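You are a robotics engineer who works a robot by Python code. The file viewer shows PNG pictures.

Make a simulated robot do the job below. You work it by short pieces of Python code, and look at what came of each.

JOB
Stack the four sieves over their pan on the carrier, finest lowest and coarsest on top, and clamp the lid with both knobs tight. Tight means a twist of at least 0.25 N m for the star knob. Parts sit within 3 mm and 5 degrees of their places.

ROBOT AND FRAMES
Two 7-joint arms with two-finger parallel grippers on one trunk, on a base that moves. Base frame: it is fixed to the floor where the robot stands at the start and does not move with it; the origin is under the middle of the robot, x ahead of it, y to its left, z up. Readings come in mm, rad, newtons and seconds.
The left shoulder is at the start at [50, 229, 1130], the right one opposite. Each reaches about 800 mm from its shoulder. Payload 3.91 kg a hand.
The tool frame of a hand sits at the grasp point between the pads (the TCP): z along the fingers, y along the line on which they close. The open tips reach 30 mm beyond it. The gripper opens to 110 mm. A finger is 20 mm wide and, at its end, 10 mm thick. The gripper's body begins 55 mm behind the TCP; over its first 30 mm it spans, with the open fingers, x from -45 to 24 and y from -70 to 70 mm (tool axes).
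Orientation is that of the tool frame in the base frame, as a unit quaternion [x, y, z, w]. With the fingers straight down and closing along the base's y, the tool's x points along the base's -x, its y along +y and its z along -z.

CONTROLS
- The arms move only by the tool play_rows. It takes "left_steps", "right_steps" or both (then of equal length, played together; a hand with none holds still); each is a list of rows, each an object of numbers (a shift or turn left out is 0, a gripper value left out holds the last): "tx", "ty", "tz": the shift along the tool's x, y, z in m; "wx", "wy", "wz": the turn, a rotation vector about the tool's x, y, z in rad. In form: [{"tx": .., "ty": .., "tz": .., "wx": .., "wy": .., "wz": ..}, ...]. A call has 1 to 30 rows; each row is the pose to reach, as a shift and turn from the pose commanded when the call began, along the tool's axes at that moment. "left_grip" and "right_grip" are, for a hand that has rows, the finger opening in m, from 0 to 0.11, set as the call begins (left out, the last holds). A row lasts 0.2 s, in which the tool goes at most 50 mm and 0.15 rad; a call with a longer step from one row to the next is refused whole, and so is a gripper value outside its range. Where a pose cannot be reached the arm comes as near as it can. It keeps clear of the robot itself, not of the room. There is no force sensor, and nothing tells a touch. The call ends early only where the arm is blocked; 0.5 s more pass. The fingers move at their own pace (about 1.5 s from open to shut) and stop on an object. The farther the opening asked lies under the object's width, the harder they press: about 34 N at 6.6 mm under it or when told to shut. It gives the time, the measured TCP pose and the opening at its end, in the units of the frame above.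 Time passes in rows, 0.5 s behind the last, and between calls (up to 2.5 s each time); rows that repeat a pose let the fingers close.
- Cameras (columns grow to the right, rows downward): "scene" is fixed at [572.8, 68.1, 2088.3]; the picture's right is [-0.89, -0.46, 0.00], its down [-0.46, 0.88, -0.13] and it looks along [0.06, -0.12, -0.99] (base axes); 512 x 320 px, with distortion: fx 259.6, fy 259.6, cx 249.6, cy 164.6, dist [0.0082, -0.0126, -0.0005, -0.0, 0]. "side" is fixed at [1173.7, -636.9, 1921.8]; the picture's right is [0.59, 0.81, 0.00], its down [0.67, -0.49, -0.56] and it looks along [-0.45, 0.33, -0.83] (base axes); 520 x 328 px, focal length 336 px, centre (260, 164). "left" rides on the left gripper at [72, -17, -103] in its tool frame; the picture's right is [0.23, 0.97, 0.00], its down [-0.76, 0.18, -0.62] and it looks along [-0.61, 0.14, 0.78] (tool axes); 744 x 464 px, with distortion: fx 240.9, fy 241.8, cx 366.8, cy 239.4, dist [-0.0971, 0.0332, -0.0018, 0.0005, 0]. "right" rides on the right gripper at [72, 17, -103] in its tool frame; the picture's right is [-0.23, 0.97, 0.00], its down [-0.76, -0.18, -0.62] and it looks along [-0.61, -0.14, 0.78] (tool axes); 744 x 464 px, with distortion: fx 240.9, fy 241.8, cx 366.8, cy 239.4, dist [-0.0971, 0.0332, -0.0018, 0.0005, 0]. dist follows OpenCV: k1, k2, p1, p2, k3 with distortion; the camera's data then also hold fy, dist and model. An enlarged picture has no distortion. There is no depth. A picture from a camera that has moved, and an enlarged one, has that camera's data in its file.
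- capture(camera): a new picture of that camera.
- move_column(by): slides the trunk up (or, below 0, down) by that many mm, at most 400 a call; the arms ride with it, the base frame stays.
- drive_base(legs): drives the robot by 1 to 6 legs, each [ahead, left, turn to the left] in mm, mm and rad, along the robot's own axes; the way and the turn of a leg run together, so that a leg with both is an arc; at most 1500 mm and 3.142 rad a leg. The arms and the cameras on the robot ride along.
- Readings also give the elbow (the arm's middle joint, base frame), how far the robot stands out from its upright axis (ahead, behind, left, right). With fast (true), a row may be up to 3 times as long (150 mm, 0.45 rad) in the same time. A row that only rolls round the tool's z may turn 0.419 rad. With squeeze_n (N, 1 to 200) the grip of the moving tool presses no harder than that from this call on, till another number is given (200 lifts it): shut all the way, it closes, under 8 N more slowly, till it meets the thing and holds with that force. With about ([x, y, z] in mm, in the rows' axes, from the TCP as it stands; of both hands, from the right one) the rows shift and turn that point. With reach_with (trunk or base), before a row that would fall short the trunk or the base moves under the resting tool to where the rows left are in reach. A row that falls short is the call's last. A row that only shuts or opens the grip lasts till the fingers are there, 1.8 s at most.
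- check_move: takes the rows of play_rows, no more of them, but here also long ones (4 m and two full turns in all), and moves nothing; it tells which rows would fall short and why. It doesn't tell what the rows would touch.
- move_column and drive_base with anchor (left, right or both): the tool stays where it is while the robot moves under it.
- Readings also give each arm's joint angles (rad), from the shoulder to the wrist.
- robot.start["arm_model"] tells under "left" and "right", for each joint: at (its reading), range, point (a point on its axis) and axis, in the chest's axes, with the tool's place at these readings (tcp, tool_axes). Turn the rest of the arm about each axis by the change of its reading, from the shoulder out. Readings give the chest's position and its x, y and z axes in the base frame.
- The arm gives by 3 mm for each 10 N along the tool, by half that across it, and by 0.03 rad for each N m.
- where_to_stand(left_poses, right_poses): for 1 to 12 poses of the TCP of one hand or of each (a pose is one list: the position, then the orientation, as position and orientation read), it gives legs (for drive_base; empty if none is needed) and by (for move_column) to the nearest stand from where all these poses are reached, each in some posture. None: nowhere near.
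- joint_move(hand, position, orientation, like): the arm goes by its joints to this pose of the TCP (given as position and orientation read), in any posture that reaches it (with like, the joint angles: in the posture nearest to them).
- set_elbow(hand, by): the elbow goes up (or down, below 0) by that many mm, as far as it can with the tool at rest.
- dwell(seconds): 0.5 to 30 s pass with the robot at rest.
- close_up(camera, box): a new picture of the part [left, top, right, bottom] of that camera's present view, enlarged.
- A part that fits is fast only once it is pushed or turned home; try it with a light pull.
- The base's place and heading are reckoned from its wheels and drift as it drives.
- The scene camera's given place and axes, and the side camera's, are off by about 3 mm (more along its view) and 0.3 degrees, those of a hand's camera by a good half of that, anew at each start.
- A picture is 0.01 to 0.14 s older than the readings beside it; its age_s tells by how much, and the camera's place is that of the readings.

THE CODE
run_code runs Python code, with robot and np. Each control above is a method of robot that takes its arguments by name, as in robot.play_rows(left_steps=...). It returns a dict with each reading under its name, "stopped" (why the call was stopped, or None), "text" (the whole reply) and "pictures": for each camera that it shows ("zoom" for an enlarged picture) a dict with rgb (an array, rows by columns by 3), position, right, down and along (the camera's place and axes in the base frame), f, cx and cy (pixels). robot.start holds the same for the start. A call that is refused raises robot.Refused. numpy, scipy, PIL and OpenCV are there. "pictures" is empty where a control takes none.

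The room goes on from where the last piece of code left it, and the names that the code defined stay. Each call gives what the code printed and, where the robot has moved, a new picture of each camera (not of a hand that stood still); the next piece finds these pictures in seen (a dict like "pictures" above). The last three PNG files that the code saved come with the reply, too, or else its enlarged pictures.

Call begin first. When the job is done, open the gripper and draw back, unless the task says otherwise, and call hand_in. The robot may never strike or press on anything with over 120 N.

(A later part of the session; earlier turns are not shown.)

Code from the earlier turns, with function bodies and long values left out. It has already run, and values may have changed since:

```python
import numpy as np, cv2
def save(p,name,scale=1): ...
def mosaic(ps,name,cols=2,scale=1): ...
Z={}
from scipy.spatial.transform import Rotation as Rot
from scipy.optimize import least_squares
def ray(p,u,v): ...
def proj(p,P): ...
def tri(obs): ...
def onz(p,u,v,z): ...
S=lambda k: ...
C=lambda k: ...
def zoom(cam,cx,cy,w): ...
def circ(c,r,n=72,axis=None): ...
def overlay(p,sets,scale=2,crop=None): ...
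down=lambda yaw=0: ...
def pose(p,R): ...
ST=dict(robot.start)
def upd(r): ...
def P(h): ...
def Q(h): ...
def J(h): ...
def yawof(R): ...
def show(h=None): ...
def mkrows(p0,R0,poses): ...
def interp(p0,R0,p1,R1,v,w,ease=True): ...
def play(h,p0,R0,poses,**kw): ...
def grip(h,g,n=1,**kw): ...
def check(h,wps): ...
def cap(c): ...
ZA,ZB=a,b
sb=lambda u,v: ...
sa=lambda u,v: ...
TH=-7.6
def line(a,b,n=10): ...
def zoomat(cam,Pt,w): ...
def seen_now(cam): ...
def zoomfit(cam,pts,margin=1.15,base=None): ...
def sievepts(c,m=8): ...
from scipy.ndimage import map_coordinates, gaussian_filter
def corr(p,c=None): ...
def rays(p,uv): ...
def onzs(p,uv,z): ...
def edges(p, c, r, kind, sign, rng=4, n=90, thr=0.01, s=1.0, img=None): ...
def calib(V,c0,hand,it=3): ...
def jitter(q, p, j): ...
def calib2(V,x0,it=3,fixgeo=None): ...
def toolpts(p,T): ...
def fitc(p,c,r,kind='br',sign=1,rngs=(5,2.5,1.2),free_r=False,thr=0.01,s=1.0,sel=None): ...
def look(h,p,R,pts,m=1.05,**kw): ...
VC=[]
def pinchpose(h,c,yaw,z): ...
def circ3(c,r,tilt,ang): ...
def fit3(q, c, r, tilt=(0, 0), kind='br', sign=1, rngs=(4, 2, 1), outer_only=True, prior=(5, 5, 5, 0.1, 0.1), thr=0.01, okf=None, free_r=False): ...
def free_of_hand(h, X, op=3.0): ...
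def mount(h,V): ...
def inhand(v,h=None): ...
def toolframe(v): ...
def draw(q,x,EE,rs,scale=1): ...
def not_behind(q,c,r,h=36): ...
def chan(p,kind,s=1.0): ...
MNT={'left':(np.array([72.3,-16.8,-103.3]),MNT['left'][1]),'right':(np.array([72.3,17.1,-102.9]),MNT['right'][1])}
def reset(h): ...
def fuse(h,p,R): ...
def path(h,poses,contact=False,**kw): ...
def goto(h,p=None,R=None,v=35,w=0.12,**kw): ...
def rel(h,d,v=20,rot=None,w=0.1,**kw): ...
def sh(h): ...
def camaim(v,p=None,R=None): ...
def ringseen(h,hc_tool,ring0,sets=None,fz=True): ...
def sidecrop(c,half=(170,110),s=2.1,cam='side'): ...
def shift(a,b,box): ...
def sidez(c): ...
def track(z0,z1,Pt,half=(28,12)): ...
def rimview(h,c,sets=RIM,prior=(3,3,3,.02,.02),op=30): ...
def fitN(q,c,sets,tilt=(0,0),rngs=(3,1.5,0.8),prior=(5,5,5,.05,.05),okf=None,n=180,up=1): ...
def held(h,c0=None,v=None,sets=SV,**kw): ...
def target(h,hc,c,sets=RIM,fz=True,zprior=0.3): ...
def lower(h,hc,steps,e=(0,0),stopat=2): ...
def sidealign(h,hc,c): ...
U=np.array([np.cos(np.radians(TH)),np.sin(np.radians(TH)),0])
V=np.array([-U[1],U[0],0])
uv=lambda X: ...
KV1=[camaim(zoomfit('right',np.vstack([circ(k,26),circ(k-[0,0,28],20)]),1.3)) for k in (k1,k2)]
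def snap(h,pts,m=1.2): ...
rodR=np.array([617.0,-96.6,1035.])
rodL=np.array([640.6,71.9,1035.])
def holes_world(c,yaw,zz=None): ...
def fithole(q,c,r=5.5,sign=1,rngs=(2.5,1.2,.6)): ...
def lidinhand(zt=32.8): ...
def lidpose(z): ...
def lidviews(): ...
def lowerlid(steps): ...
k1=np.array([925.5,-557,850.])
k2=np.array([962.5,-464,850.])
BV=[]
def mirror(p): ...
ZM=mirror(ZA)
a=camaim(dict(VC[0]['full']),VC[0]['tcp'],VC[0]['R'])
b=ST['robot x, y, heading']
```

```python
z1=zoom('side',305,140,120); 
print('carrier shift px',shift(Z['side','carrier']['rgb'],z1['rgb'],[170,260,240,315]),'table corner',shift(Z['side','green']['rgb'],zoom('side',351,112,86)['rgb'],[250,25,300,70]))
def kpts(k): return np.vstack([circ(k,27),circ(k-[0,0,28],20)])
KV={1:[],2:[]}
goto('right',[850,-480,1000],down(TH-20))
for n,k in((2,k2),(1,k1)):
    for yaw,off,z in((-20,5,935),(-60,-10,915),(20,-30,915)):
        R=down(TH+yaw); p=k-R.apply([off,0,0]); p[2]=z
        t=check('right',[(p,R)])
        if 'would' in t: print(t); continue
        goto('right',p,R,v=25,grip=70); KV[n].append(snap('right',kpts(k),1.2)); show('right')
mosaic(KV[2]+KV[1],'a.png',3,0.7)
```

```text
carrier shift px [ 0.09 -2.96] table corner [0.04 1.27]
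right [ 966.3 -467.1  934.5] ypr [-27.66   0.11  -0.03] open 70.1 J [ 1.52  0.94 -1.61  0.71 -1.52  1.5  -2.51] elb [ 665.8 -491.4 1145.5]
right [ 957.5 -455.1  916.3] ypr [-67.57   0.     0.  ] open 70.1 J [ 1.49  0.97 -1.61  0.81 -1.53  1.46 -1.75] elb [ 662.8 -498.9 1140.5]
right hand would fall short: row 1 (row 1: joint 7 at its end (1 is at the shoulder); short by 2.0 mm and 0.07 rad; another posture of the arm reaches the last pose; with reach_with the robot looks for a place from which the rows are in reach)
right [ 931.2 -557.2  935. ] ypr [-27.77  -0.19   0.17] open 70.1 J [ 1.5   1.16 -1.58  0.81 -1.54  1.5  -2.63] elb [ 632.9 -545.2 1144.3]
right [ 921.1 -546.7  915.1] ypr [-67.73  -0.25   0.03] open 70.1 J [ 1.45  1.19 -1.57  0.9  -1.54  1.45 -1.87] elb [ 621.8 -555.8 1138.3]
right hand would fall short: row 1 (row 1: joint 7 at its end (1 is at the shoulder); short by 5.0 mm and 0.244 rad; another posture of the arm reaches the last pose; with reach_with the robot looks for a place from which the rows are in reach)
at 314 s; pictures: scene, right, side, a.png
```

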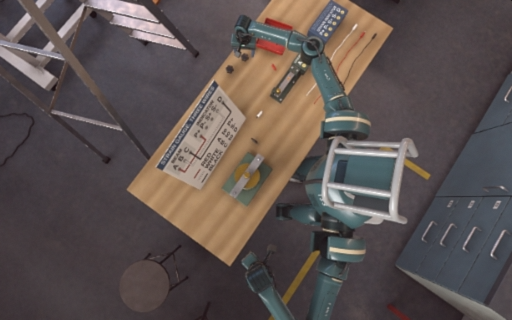

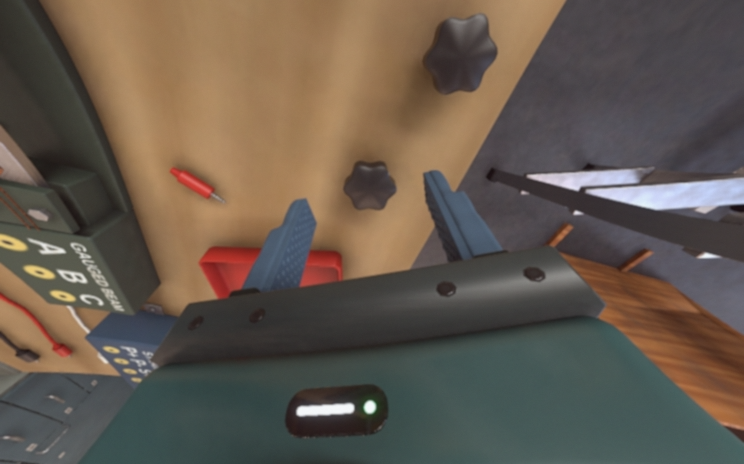

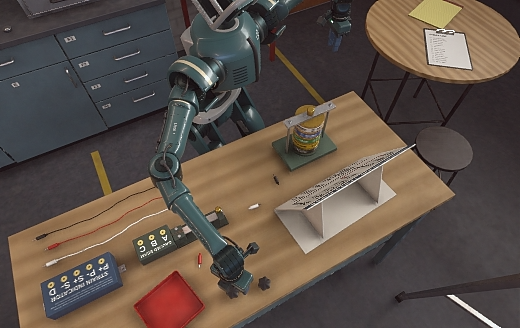

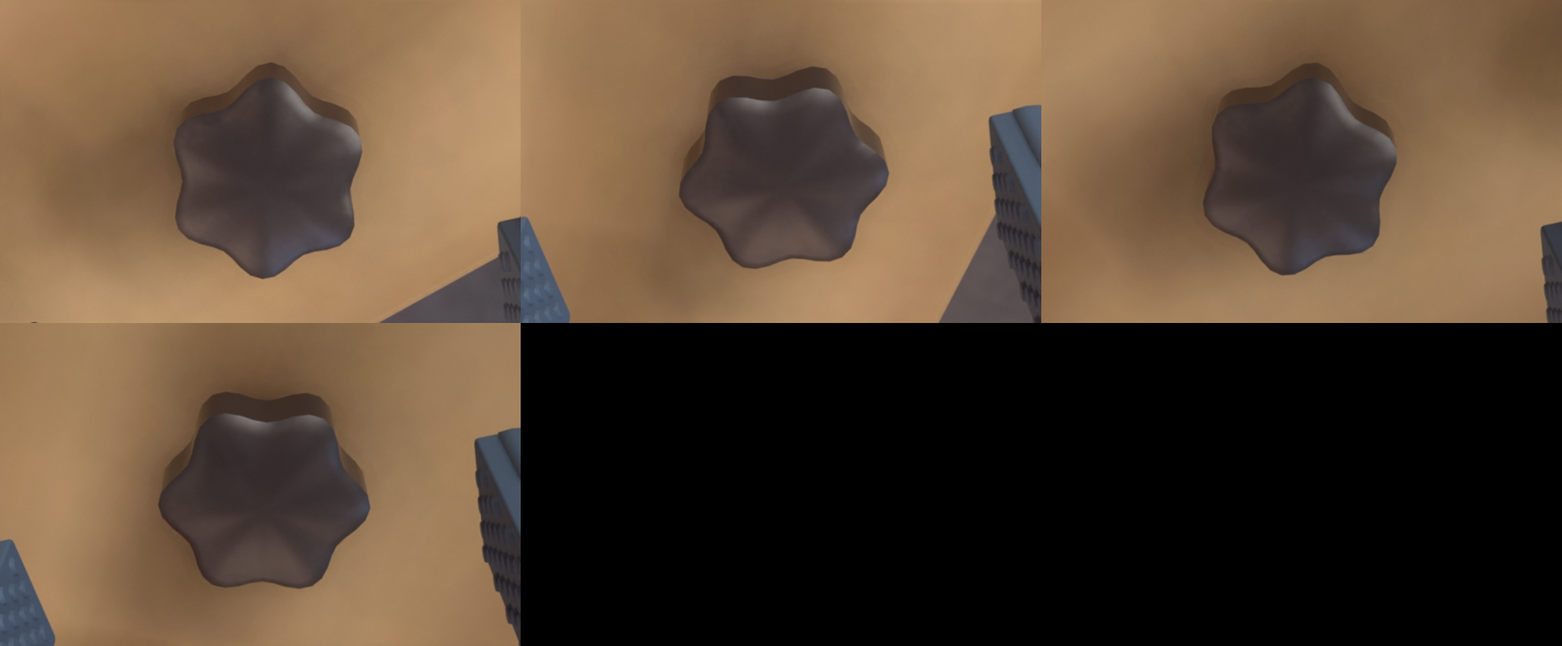

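```python
def recheck(z0,z1,box,zz):
    d=shift(z0['rgb'],z1['rgb'],box); u,v=(box[0]+box[2])/2,(box[1]+box[3])/2
    return onz(z1,u+d[0],v+d[1],zz)-onz(z0,u,v,zz)
print('carrier moved mm',recheck(Z['side','carrier'],z1,[170,260,240,315],850),recheck(Z['side','carrier'],z1,[370,175,420,225],850))
def starpts(c,phi,r0,a,z,n=72):
    t=np.linspace(0,2*np.pi,n,endpoint=False); r=r0+a*np.cos(6*(t-phi))
    return np.stack([c[0]+r*np.cos(t),c[1]+r*np.sin(t),np.full(n,z)],1)
def sil(q,c):
    I=chan(q,'rb',1.2); G=chan(q,'gray',1.2)
    m=((I<0.13)|((G<0.27)&(I<0.26))).astype(np.uint8)
    n,lab=cv2.connectedComponents(cv2.morphologyEx(m,cv2.MORPH_OPEN,np.ones((5,5),np.uint8))); u,v=proj(q,c)[0].astype(int)
    cs,_=cv2.findContours((lab==lab[v,u]).astype(np.uint8),cv2.RETR_EXTERNAL,cv2.CHAIN_APPROX_NONE)
    return max(cs,key=len)[::5,0].astype(float)
def fitstar(qs,c,geo=(849,838,19.5,1.8),gp=(3,3,2,1),phis=None,up=1,conts=None):
    Cs=conts or [sil(q,c) for q in qs]; Ds=[rays(q,C) for q,C in zip(qs,Cs)]
    def f(x):
        o=[]
        for q,D in zip(qs,Ds):
            ds=[]
            for z in np.linspace(x[3],x[4],7):
                X=(q['position']+D*((z-q['position'][2])/D[:,2])[:,None])[:,:2]-x[:2]
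                ds.append(np.linalg.norm(X,axis=1)-x[5]-x[6]*np.cos(6*(np.arctan2(X[:,1],X[:,0])-x[2])))
            o.append(np.min(ds,0))
        d=np.concatenate(o); d=np.sign(d)*np.sqrt(0.3**2*np.log1p((d/0.3)**2))
        return np.concatenate([d,0.7*(x[3:]-geo)/np.array(gp)])
    best=min((least_squares(f,[c[0],c[1],ph,*geo]) for ph in (phis if phis is not None else np.radians([0,20,40]))),key=lambda s:s.cost)
    x=best.x; print('star c',x[:2],'phi %.1f'%(np.degrees(x[2])%60),'ztop,zbot,r0,a',x[3:],'res %.2f'%np.median(abs(best.fun)))
    ims=[]
    for q,C in zip(qs,Cs):
        im=overlay(q,[starpts(x,x[2],x[5],x[6],x[3]),starpts(x,x[2],x[5],x[6],x[4])],1)
        for u,v in C: im[int(v),int(u)]=(0,255,0)
        ims.append(im)
    return x,ims
xk2,ia=fitstar(KV[2],k2); xk1,ib=fitstar(KV[1],k1)
for q in KV[2]: fitstar([q],k2,xk2[3:],(.05,.05,.05,.05))
for q in KV[1]: fitstar([q],k1,xk1[3:],(.05,.05,.05,.05))
mosaic(ia+ib,'a.png')
print('hub foot',[np.linalg.norm(onz(KV1[0],u,v,822.5)[:2]-k1[:2]) for u,v in((250,200),(270,152),(325,136))])
```

```text
carrier moved mm [-0.31  0.09  0.  ] [-0.09 -0.38  0.  ]
star c [ 964.18 -465.7 ] phi 16.6 ztop,zbot,r0,a [850.79 839.1   18.5    1.6 ] res 0.37
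star c [ 926.84 -560.14] phi 8.5 ztop,zbot,r0,a [846.63 835.36  18.88   1.81] res 0.16
star c [ 964.45 -465.92] phi 16.6 ztop,zbot,r0,a [850.78 839.1   18.48   1.62] res 0.27
star c [ 963.79 -465.52] phi 16.1 ztop,zbot,r0,a [850.78 839.1   18.47   1.61] res 0.23
star c [ 926.88 -560.19] phi 8.7 ztop,zbot,r0,a [846.62 835.36  18.88   1.81] res 0.12
star c [ 926.76 -560.04] phi 8.3 ztop,zbot,r0,a [846.63 835.36  18.89   1.81] res 0.16
hub foot [np.float64(11.125947801023363), np.float64(11.62625403333926), np.float64(9.713661038655372)]
at 314 s; pictures: a.png
```

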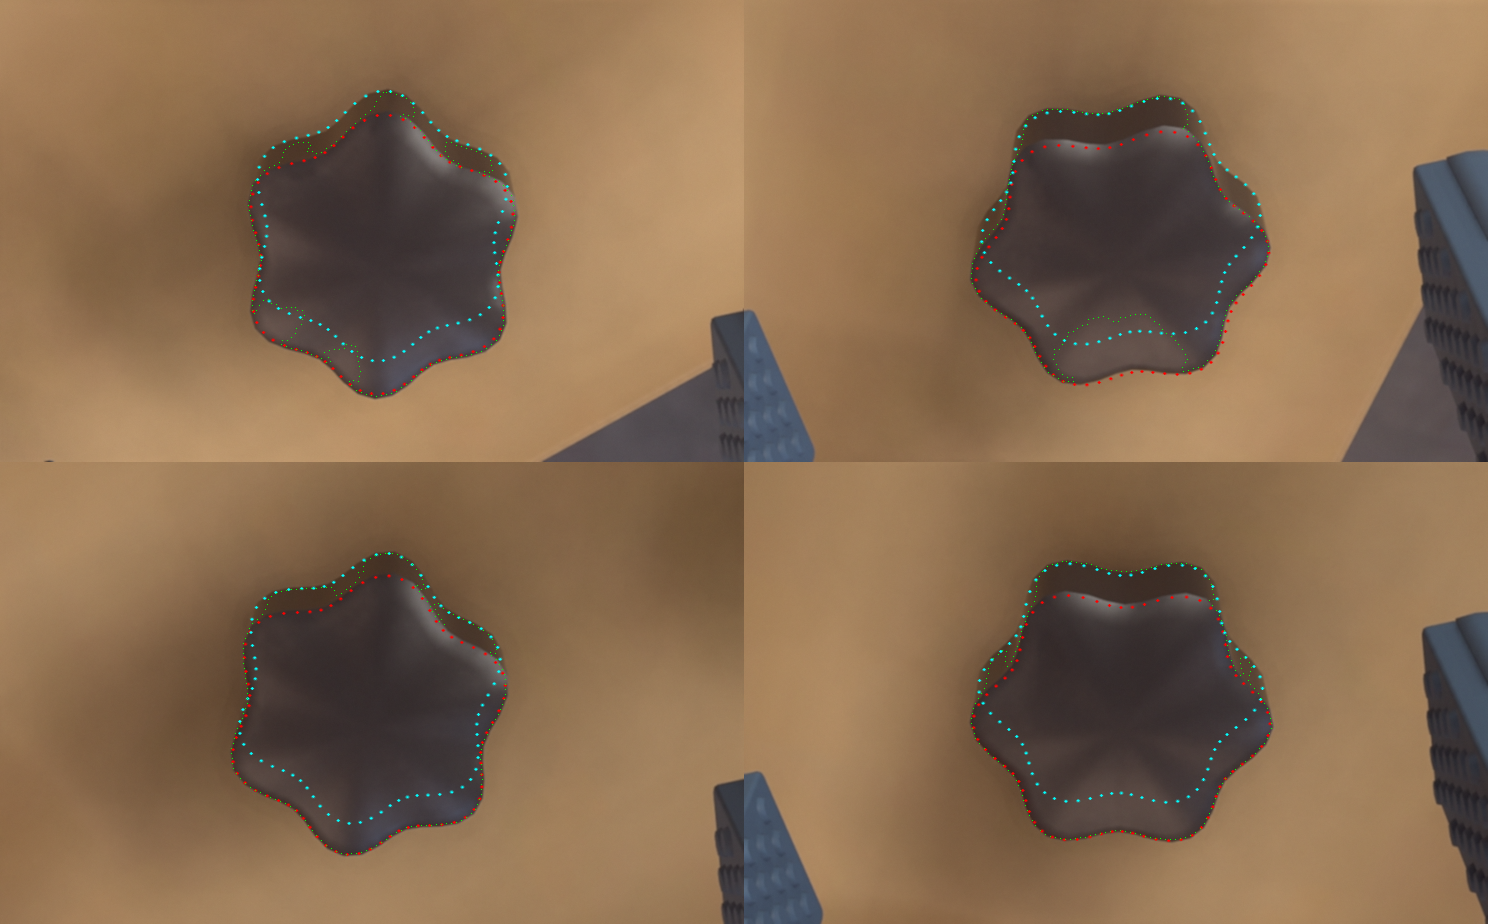

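```python
GEO=np.array([848.5,837.0,18.7,1.8])
def sil(q,c,rng=2.5,x=None):
    I=chan(q,'rb',1.2); G=chan(q,'gray',1.2)
    m=((I<0.2)|((G<0.27)&(I<0.27))).astype(np.uint8)
    n,lab=cv2.connectedComponents(cv2.morphologyEx(m,cv2.MORPH_OPEN,np.ones((5,5),np.uint8))); u,v=proj(q,c)[0].astype(int)
    cs,_=cv2.findContours((lab==lab[v,u]).astype(np.uint8),cv2.RETR_EXTERNAL,cv2.CHAIN_APPROX_NONE)
    return max(cs,key=len)[::5,0].astype(float)
k2=np.array([964.1,-465.7,848.5]); R=down(-43.6)
goto('right',[k2[0],k2[1],915],R,v=20,grip=60); q=snap('right',kpts(k2)); x,i0=fitstar([q],k2,GEO,(.05,.05,.3,.2))
goto('right',[x[0],x[1],890],R,v=10); q=snap('right',kpts(k2)); x,i1=fitstar([q],k2,GEO,(.05,.05,.3,.2)); sh('right')
goto('right',[x[0],x[1],862],R,v=8); q=snap('right',kpts(k2)); x,i2=fitstar([q],k2,GEO,(.05,.05,.3,.2)); sh('right')
mosaic(i0+i1+i2,'a.png')
```

```text
star c [ 964.74 -466.53] phi 16.3 ztop,zbot,r0,a [848.5  837.    18.82   1.78] res 0.13
star c [ 964.69 -466.33] phi 16.1 ztop,zbot,r0,a [848.5  837.    18.71   1.74] res 0.11
right aim [ 965.04 -466.24  890.03] read-aim [ 0.56  0.14 -0.13] ypr [-43.61   0.02  -0.03] drot [-0.1   0.01 -0.08] open 60.0
star c [ 964.65 -465.81] phi 16.0 ztop,zbot,r0,a [848.5  837.    18.64   1.72] res 0.12
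right aim [ 964.56 -466.6   862.36] read-aim [-0.66 -1.7   0.84] ypr [-43.61  -0.01  -0.03] drot [-0.08  0.02 -0.07] open 60.0
at 318 s; pictures: scene, right, side, a.png
```

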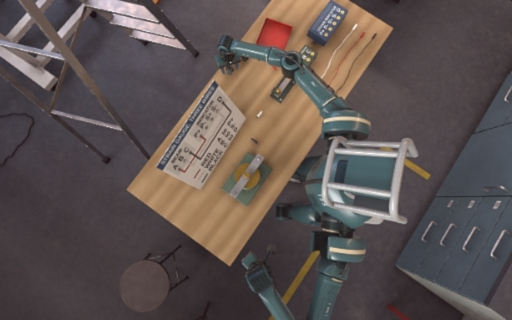

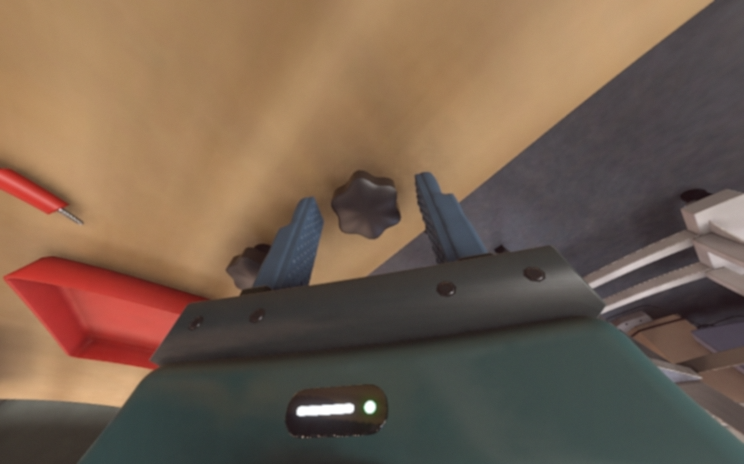

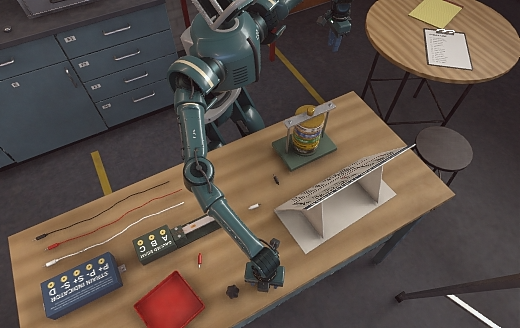

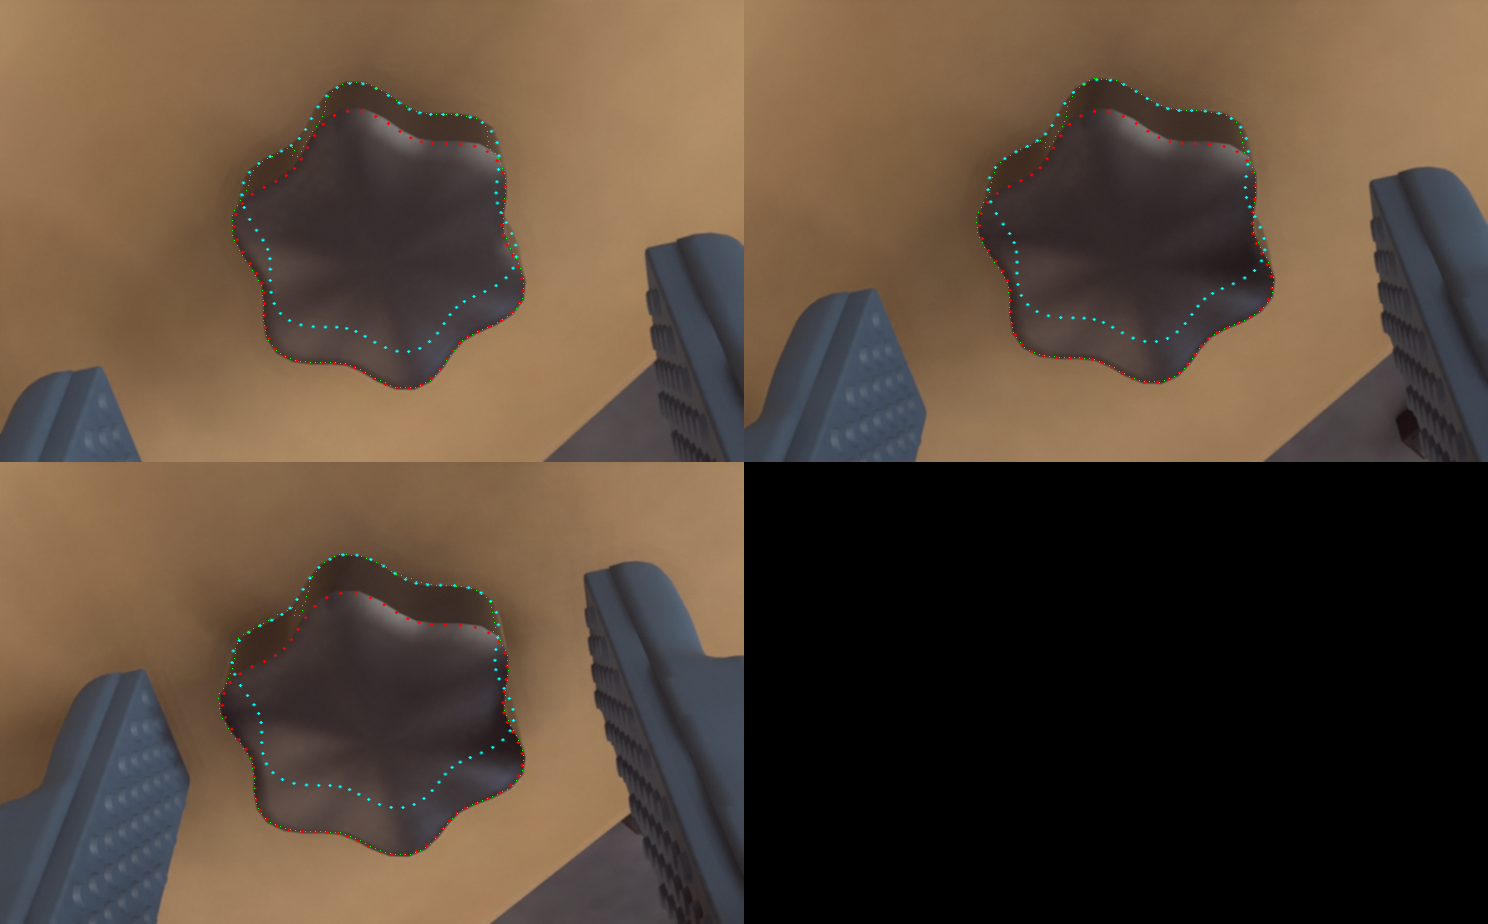

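```python
def staredges(q,x,ok,rng=1.8):
    # silhouette edge points near the model outline x=[cx,cy,phi,ztop,zbot,r0,a]; the knob is darker than what lies behind
    I=chan(q,'log',1.0); out=[]
    def sd(uvp):
        D=rays(q,uvp); ds=[]
        for z in np.linspace(x[3],x[4],7):
            X=(q['position']+D*((z-q['position'][2])/D[:,2])[:,None])[:,:2]-x[:2]
            ds.append(np.linalg.norm(X,axis=1)-x[5]-x[6]*np.cos(6*(np.arctan2(X[:,1],X[:,0])-x[2])))
        return np.min(ds,0)
    for z in(x[3],x[4]):
        B=starpts(x,x[2],x[5],x[6],z,150); on=sd(proj(q,B))>-0.05
        for b_ in B[on]:
            if not ok(b_): continue
            d=np.r_[b_[:2]-x[:2],0]; d/=np.linalg.norm(d); uvp=proj(q,b_+np.linspace(-rng,rng,61)[:,None]*d)
            if uvp.min()<1 or uvp[:,0].max()>I.shape[1]-2 or uvp[:,1].max()>I.shape[0]-2: continue
            v=map_coordinates(I,[uvp[:,1],uvp[:,0]],order=1); g=np.gradient(gaussian_filter(v,1.0))/np.linalg.norm(np.gradient(uvp,axis=0),axis=1); i=np.argmax(g)
            if g[i]>0.015 and 1<i<59: out.append(uvp[i])
    return np.array(out)
def knobinhand(zt=13.6,phi=0.,ylim=15):
    v=zoomfit('right',P('right')+Q('right').apply(np.vstack([circ([0,0,zt],26),circ([0,0,zt+26],20)])),1.2); q=inhand(v)
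    x=np.array([0,0,phi,zt,zt+11.5,18.65,1.73])
    for rng in(2,1):
        C=staredges(q,x,lambda b:abs(b[1])<ylim,rng)
        if rng==2:
            import io,contextlib
            with contextlib.redirect_stdout(io.StringIO()): x,ims=fitstar([q],x,x[3:],(.02,.02,.1,.1),phis=[x[2]],conts=[C])
        else: x,ims=fitstar([q],x,x[3:],(.02,.02,.1,.1),phis=[x[2]],conts=[C])
    return x,ims[0]
knobinhand()
print(grip('right',0)); x,i0=knobinhand()
rel('right',[0,0,15],v=5); rel('right',[-20,0,60],v=15); sh('right'); x,i1=knobinhand()
mosaic([i0,i1],'a.png')
```

```text
star c [0.5  0.65] phi 0.0 ztop,zbot,r0,a [13.6  25.1  18.66  1.75] res 0.03
38.1
star c [0.29 0.39] phi 0.2 ztop,zbot,r0,a [13.6  25.1  18.7   1.74] res 0.03
right aim [ 944.76 -466.82  937.74] read-aim [ 0.54 -0.08  1.16] ypr [-43.63  -0.01  -0.05] drot [-0.06  0.02 -0.06] open 38.1
star c [0.24 0.42] phi 0.1 ztop,zbot,r0,a [13.6  25.1  18.7   1.75] res 0.05
at 322 s; pictures: scene, right, side, a.png
```

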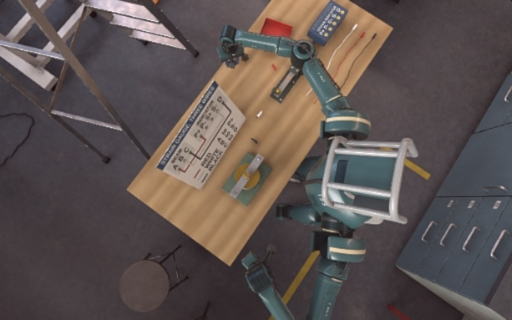

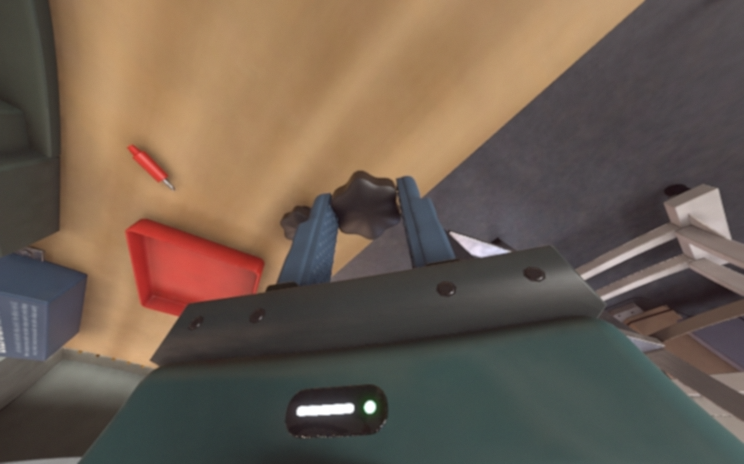

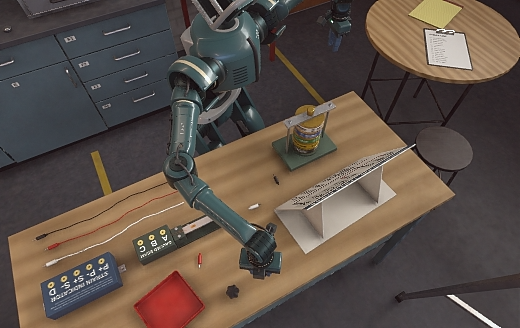

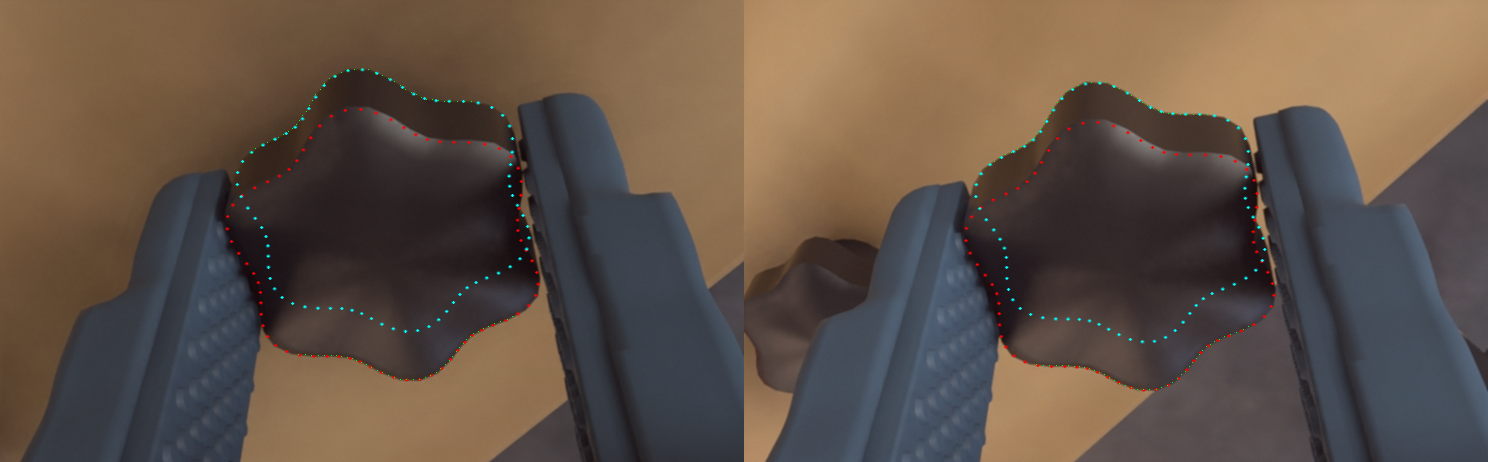

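```python
kc=np.array([0.25,0.4,40.])
W=lambda u,v,z:u*U+v*V+np.array([0,0,z])
Rk=down(20)
print(check('right',[(W(760,-340,1020),down(-40)),(W(690,-230,1120),down(-20)),(np.r_[rodL[:2],1120],Rk),(np.r_[rodL[:2],1065],Rk)]))
goto('right',W(760,-340,1020),down(-40),v=30); goto('right',W(690,-230,1120),down(-20),v=30); show('right')
r=goto('right',np.r_[rodL[:2],1120],Rk,v=30); sh('right'); show('right'); print([l for l in r['text'].split('\n') if 'allow' in l])
q=snap('right',circ(rodL,14)); save(overlay(q,[circ(rodL,4,24)],1.5),'a.png')
```

```text
every row is in reach
right [ 652.9 -320.5 1120.3] ypr [-20.28  -0.23   0.04] open 38.1 J [ 1.75  1.32 -1.13  2.24 -1.13  2.01 -1.38] elb [ 592.6 -582.7 1174.4]
right aim [ 639.65   71.31 1121.61] read-aim [-0.35 -0.21  0.59] ypr [20.19  0.01 -0.05] drot [-0.06 -0.01  0.21] open 38.1
right [ 639.3   71.1 1122.2] ypr [20.39  0.02 -0.11] open 38.1 J [ 1.89  0.03 -1.47  1.33 -1.28  1.75 -1.77] elb [ 667.  -223.2 1251.7]
["right joints allow a turn about the tool's z of: [5.411, -1.222]"]
at 329 s; pictures: scene, right, side, a.png
```

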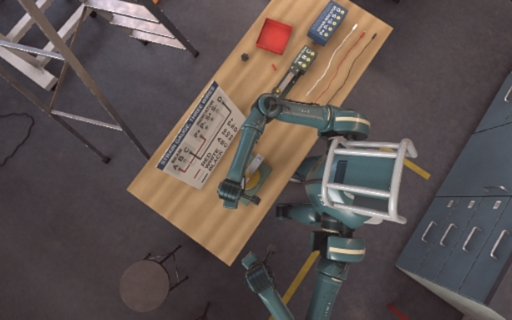

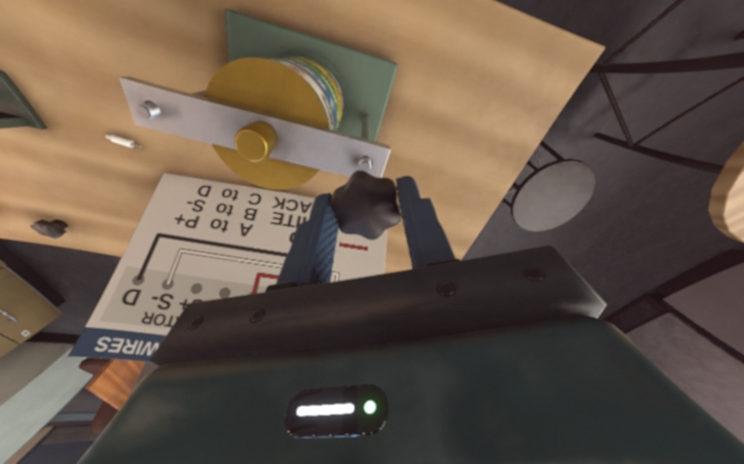

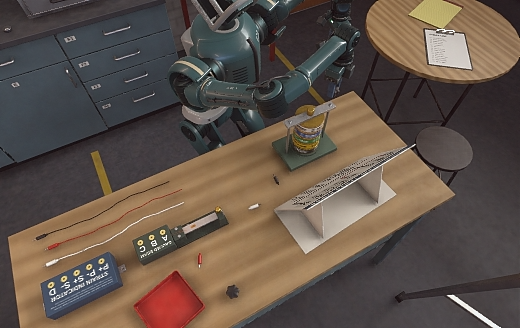

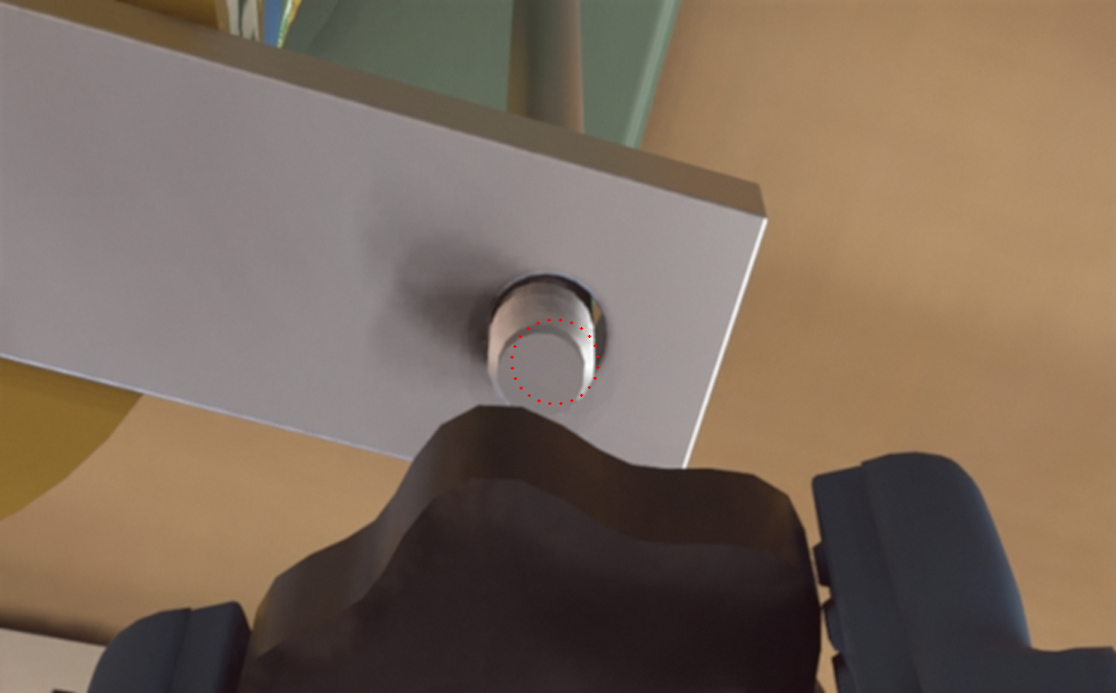

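```python
QS=[q]
for yaw in(-100,-10,80):
    goto('right',np.r_[rodL[:2],1124],down(yaw),w=0.15); sh('right'); QS.append(snap('right',circ(rodL,14)))
show('right')
def crop_at(q,X,half=60,s=5,sets=()):
    u,v=proj(q,X)[0]; l,t=int(u-half),int(v-half)
    im=overlay(q,list(sets),s)[t*s:(t+2*half)*s,l*s:(l+2*half)*s]; return im,(l,t,s)
cr=[crop_at(q,rodL,50,5,[circ(rodL,3.9,24)]) for q in QS]
mosaic([c[0] for c in cr],'a.png')
```

```text
right aim [ 640.03   72.05 1123.79] read-aim [-0.53  0.15 -0.19] ypr [-99.87   0.05  -0.06] drot [0.03 0.02 0.06] open 38.1
right aim [ 640.85   71.94 1123.71] read-aim [ 0.35  0.06 -0.41] ypr [-9.99  0.07 -0.01] drot [0.   0.05 0.01] open 38.1
right aim [ 641.04   72.02 1123.68] read-aim [ 0.66  0.18 -0.48] ypr [79.86 -0.01 -0.1 ] drot [-0.01 -0.07 -0.09] open 38.1
right [ 641.7   72.2 1123.2] ypr [79.77 -0.01 -0.16] open 38.1 J [ 1.85  0.02 -1.4   1.32 -1.35  1.81 -2.8 ] elb [ 664.2 -216.5 1238. ]
at 339 s; pictures: scene, right, side, a.png
```

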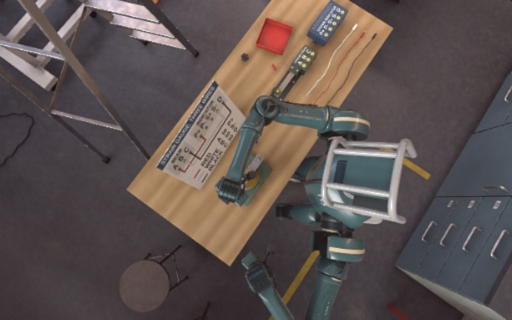

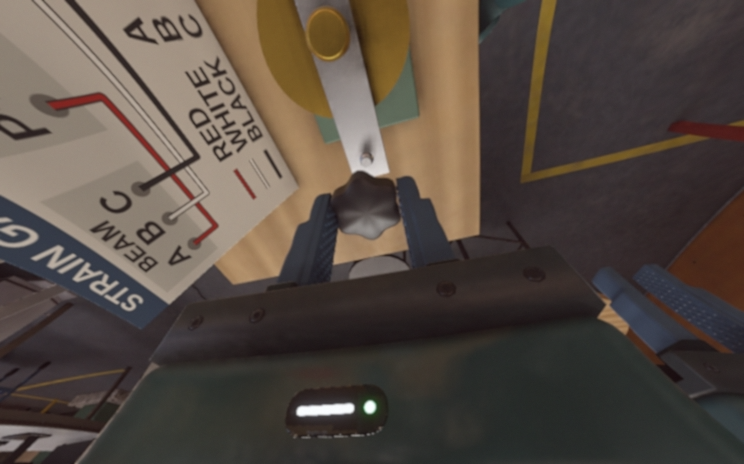

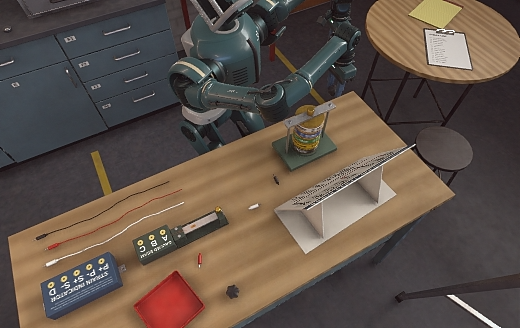

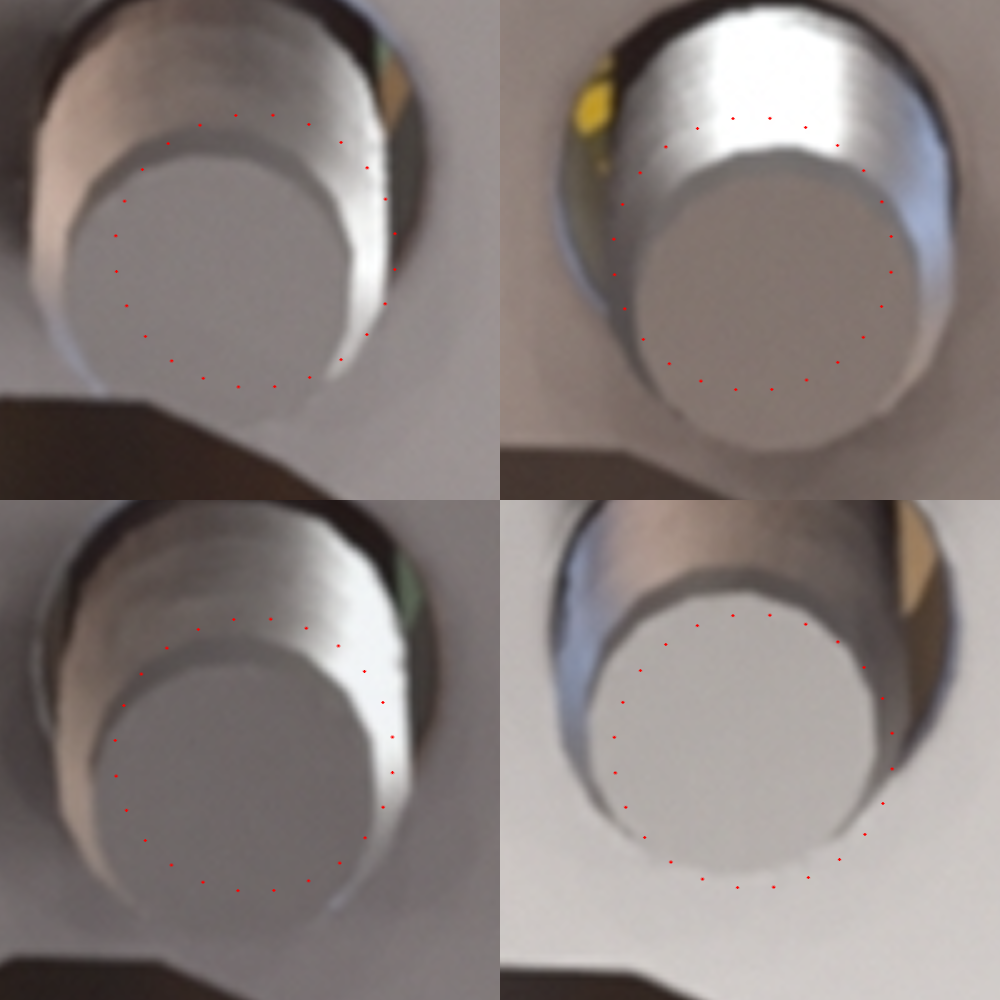

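```python
def uncrop(c,u,v): l,t,s=c[1]; return (u+.5)/s-.5+l,(v+.5)/s-.5+t
o=[(q,*uncrop(c,*p)) for q,c,p in zip(QS,cr,[(210,294),(278,312),(234,303),(233,231)])]
X,e=tri(o); print(X,e); rodL2=X.copy()
def kpose(rod,yaw,z):
    R=down(yaw); p=np.array(rod,float)-R.apply(kc); p[2]=z; return p,R
p,R=kpose(rodL2,80,1095); goto('right',p,R,v=10); sh('right')
p,R=kpose(rodL2,80,1081); goto('right',p,R,v=5); sh('right')
def sideknob(rod,s=6):
    z=zoomat('side',rod+[-5,1,12],86); u,v=proj(z,rod+[-5,1,12])[0].astype(int)
    return cv2.resize(z['rgb'][v-55:v+55,u-65:u+65],None,fx=s,fy=s,interpolation=cv2.INTER_CUBIC)
save(sideknob(rodL2),'a.png')
```

```text
[ 640.94   70.79 1036.67] [0.3, 0.1, 0.3, 0.4]
right aim [ 641.27   71.   1095.09] read-aim [-0.37  0.1   0.31] ypr [80.01 -0.03 -0.06] drot [ 0.04 -0.18  0.02] open 38.1
right aim [ 641.06   70.93 1081.28] read-aim [-1.26 -0.13  1.12] ypr [80.   -0.02  0.02] drot [0.07 0.06 0.02] open 38.1
at 341 s; pictures: scene, right, side, a.png
```

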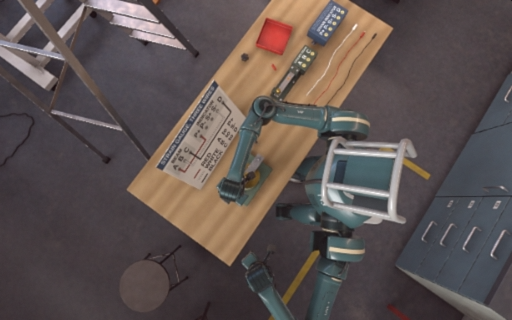

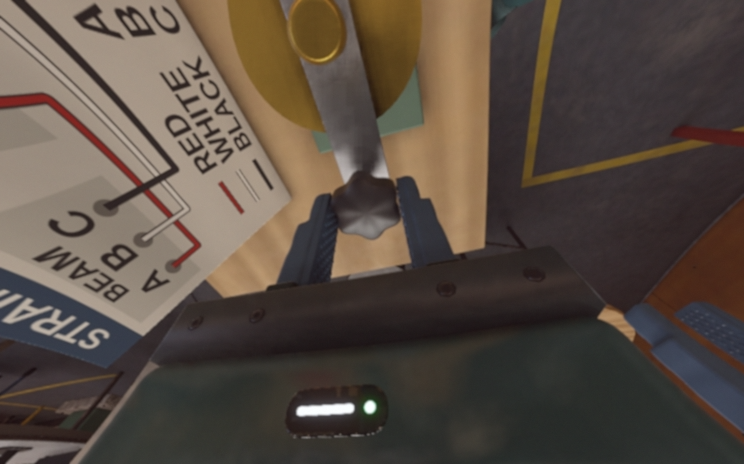

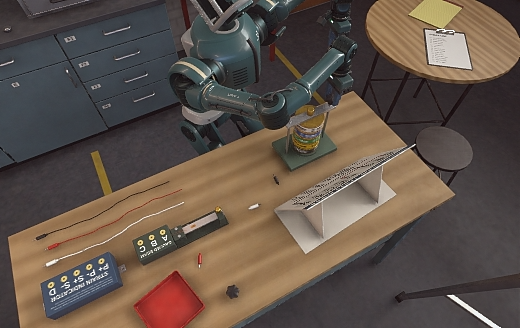

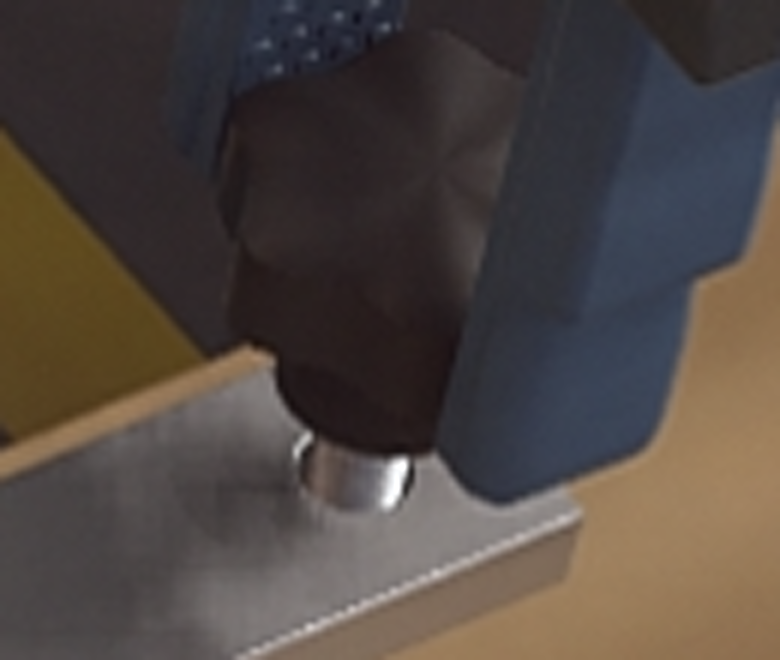

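```python
az=-40
Robs=Rot.from_euler('z',TH+az,degrees=True)*Rot.from_euler('y',-70,degrees=True)*Rot.from_quat([0,1,0,0])
print(Robs.as_matrix())
dirh=Rot.from_euler('z',TH+az,degrees=True).apply([1,0,0])
pobs=np.r_[(rodL2-dirh*175)[:2],1072]
pre=np.r_[(rodL2-dirh*240)[:2],1085]
print(pobs,pre,P('left'))
print(check('left',[(np.r_[P('left')[:2]+[10,0],1090],down(TH+az)),(pre,Robs),(pobs,Robs)]))
print(check('left',[(pre,Robs),(pobs,Robs)]))
```

```text
[[-0.23  0.74  0.63]
 [ 0.25  0.67 -0.69]
 [-0.94  0.   -0.34]]
[ 522.94  200.02 1072.  ] [ 479.11  248.02 1085.  ] [ 444.2  258.8 1099.6]
left hand would fall short: row 1, 2, 3 (row 1: joint 6, 7 at its end (1 is at the shoulder); short by 3.0 mm and 0.349 rad; another posture of the arm reaches the last pose; with reach_with the robot looks for a place from which the rows are in reach)
left hand would fall short: row 1, 2 (row 1: joint 1, 7 at its end (1 is at the shoulder); short by 12.0 mm and 0.698 rad; another posture of the arm reaches the last pose; with reach_with the robot looks for a place from which the rows are in reach)
at 341 s; pictures: scene, side
```

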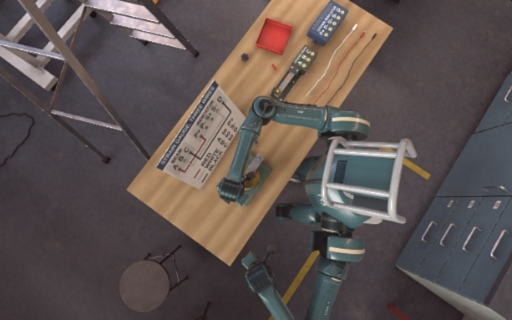

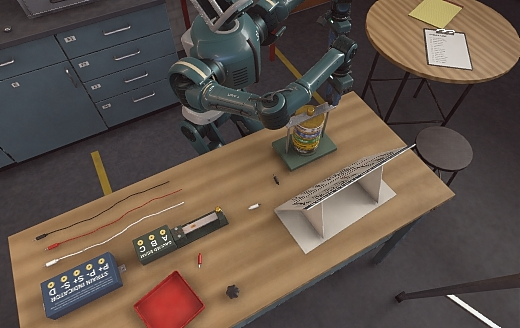

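```python
def campose(h,p,R):
    q=dict(robot.start['pictures'][h]); q.pop('rgb'); q['position']=p+R.apply(MNT[h][0]); M=(R*MNT[h][1]).as_matrix(); q['right'],q['down'],q['along']=M.T; return q
found=[]
for azc in(-30,-50,-70,-90):
  for roll in(60,90,120,270):
    for pitch in(75,):
        d=Rot.from_euler('z',TH+azc,degrees=True).apply([1,0,0]); camp=rodL2-d*270+[0,0,12]
        # tool z chosen so that the rod lies 12 deg off it, on the fingers' side
        R0=Rot.from_euler('z',TH+azc,degrees=True)*Rot.from_euler('y',-pitch,degrees=True)*Rot.from_euler('z',roll,degrees=True)*Rot.from_quat([0,1,0,0])
        R=R0*Rot.from_euler('y',12,degrees=True)
        p=camp-R.apply(MNT['left'][0]); q=campose('left',p,R)
        t=check('left',[(p,R)]); print(azc,roll,pitch,uv(p).round(),proj(q,[rodL2,rodR]).round().ravel(),t[:110])
        if 'every' in t: found.append((azc,roll,p,R))
```

```text
-30 60 75 [ 517.  277. 1028.] [300. 138. 246.   5.] left hand would fall short: row 1 (row 1: joint 7 at its end (1 is at the shoulder); short by 13.0 mm and 0.15
-30 90 75 [ 510.  279. 1002.] [296. 106. 309. -51.] left hand would fall short: row 1 (row 1: joint 7 at its end (1 is at the shoulder); short by 10.0 mm and 0.10
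-30 120 75 [498. 269. 981.] [308.  74. 392. -49.] left hand would fall short: row 1 (row 1: joint 7 at its end (1 is at the shoulder); short by 4.0 mm and 0.035
-30 270 75 [ 468.  189. 1035.] [410. 133. 384. 231.] left hand would fall short: row 1 (row 1: joint 4 at its end (1 is at the shoulder); short by 25.0 mm and 0.47
-50 60 75 [ 565.  307. 1028.] [300. 138. 265.  58.] every row is in reach
-50 90 75 [ 559.  311. 1002.] [296. 106. 303.  11.] every row is in reach
-50 120 75 [544. 306. 981.] [308.  74. 359.  -3.] every row is in reach
-50 270 75 [ 490.  241. 1035.] [410. 133. 393. 202.] every row is in reach
-70 60 75 [ 621.  318. 1028.] [300. 138. 282. 101.] left hand would fall short: row 1 (row 1: joint 6, 7 at its end (1 is at the shoulder); short by 28.0 mm and 0
-70 90 75 [ 617.  324. 1002.] [296. 106. 297.  61.] every row is in reach
-70 120 75 [601. 325. 981.] [308.  74. 331.  35.] every row is in reach
-70 270 75 [ 527.  282. 1035.] [410. 133. 403. 170.] every row is in reach
-90 60 75 [ 677.  310. 1028.] [300. 138. 296. 139.] left hand would fall short: row 1 (row 1: joint 6, 7 at its end (1 is at the shoulder); short by 67.0 mm and 0
-90 90 75 [ 675.  317. 1002.] [296. 106. 292. 104.] left hand would fall short: row 1 (row 1: joint 6, 7 at its end (1 is at the shoulder); short by 43.0 mm and 0
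-90 120 75 [660. 323. 981.] [308.  74. 305.  70.] left hand would fall short: row 1 (row 1: joint 6 at its end (1 is at the shoulder); short by 29.0 mm and 0.17
-90 270 75 [ 577.  308. 1035.] [410. 133. 413. 135.] every row is in reach
at 341 s; pictures: scene, side
```

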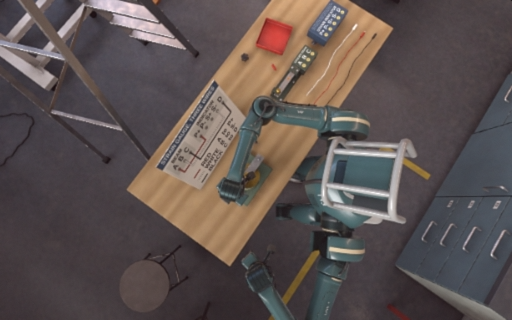

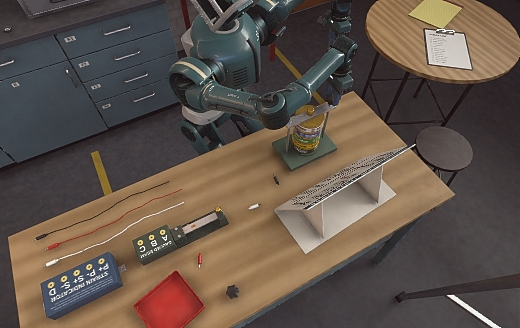

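```python
_,_,pobs,Robs=[f for f in found if f[0]==-50 and f[1]==90][0]
pre=pobs-Robs.apply([0,0,50])
print(check('left',[(pre,Robs),(pobs,Robs)]))
goto('left',pre,Robs,v=25); goto('left',pobs,Robs,v=15); sh('left'); show('left')
def obs(rod,dz=10,size=32):
    z=zoomfit('left',np.vstack([circ(rod+[0,0,dz+s],size*0.6,12) for s in(-size*.6,size*.6)]),1.0); return camaim(z)
def upright(q,X,w=420,h=420,s=1.0):
    u,v=proj(q,X)[0]; d=proj(q,np.array(X)+[0,0,1])[0]-[u,v]; ang=np.degrees(np.arctan2(d[0],-d[1]))
    M=cv2.getRotationMatrix2D((u,v),ang,s); M[:,2]+=[w/2-u,h/2-v]
    return cv2.warpAffine(q['rgb'],M,(w,h),flags=cv2.INTER_CUBIC),np.linalg.norm(d)*s
q=obs(rodL2); im,sc_=upright(q,rodL2+[0,0,10],700,700,1.8); print('px/mm',sc_); save(im,'a.png')
```

```text
every row is in reach
left aim [ 595.11  233.24 1001.99] read-aim [-0.71 -1.34 -0.59] ypr [ 20.65   3.13 -75.44] drot [-0.2  0.  -0.2] open 29.9
left [ 594.4  231.9 1001.4] ypr [ 20.44   3.21 -75.63] open 29.9 J [ 0.7   1.08 -0.72  1.59 -0.64  1.3  -2.96] elb [ 232.7  374.1 1041.9]
px/mm 11.411942916440175
at 346 s; pictures: scene, left, side, a.png
```

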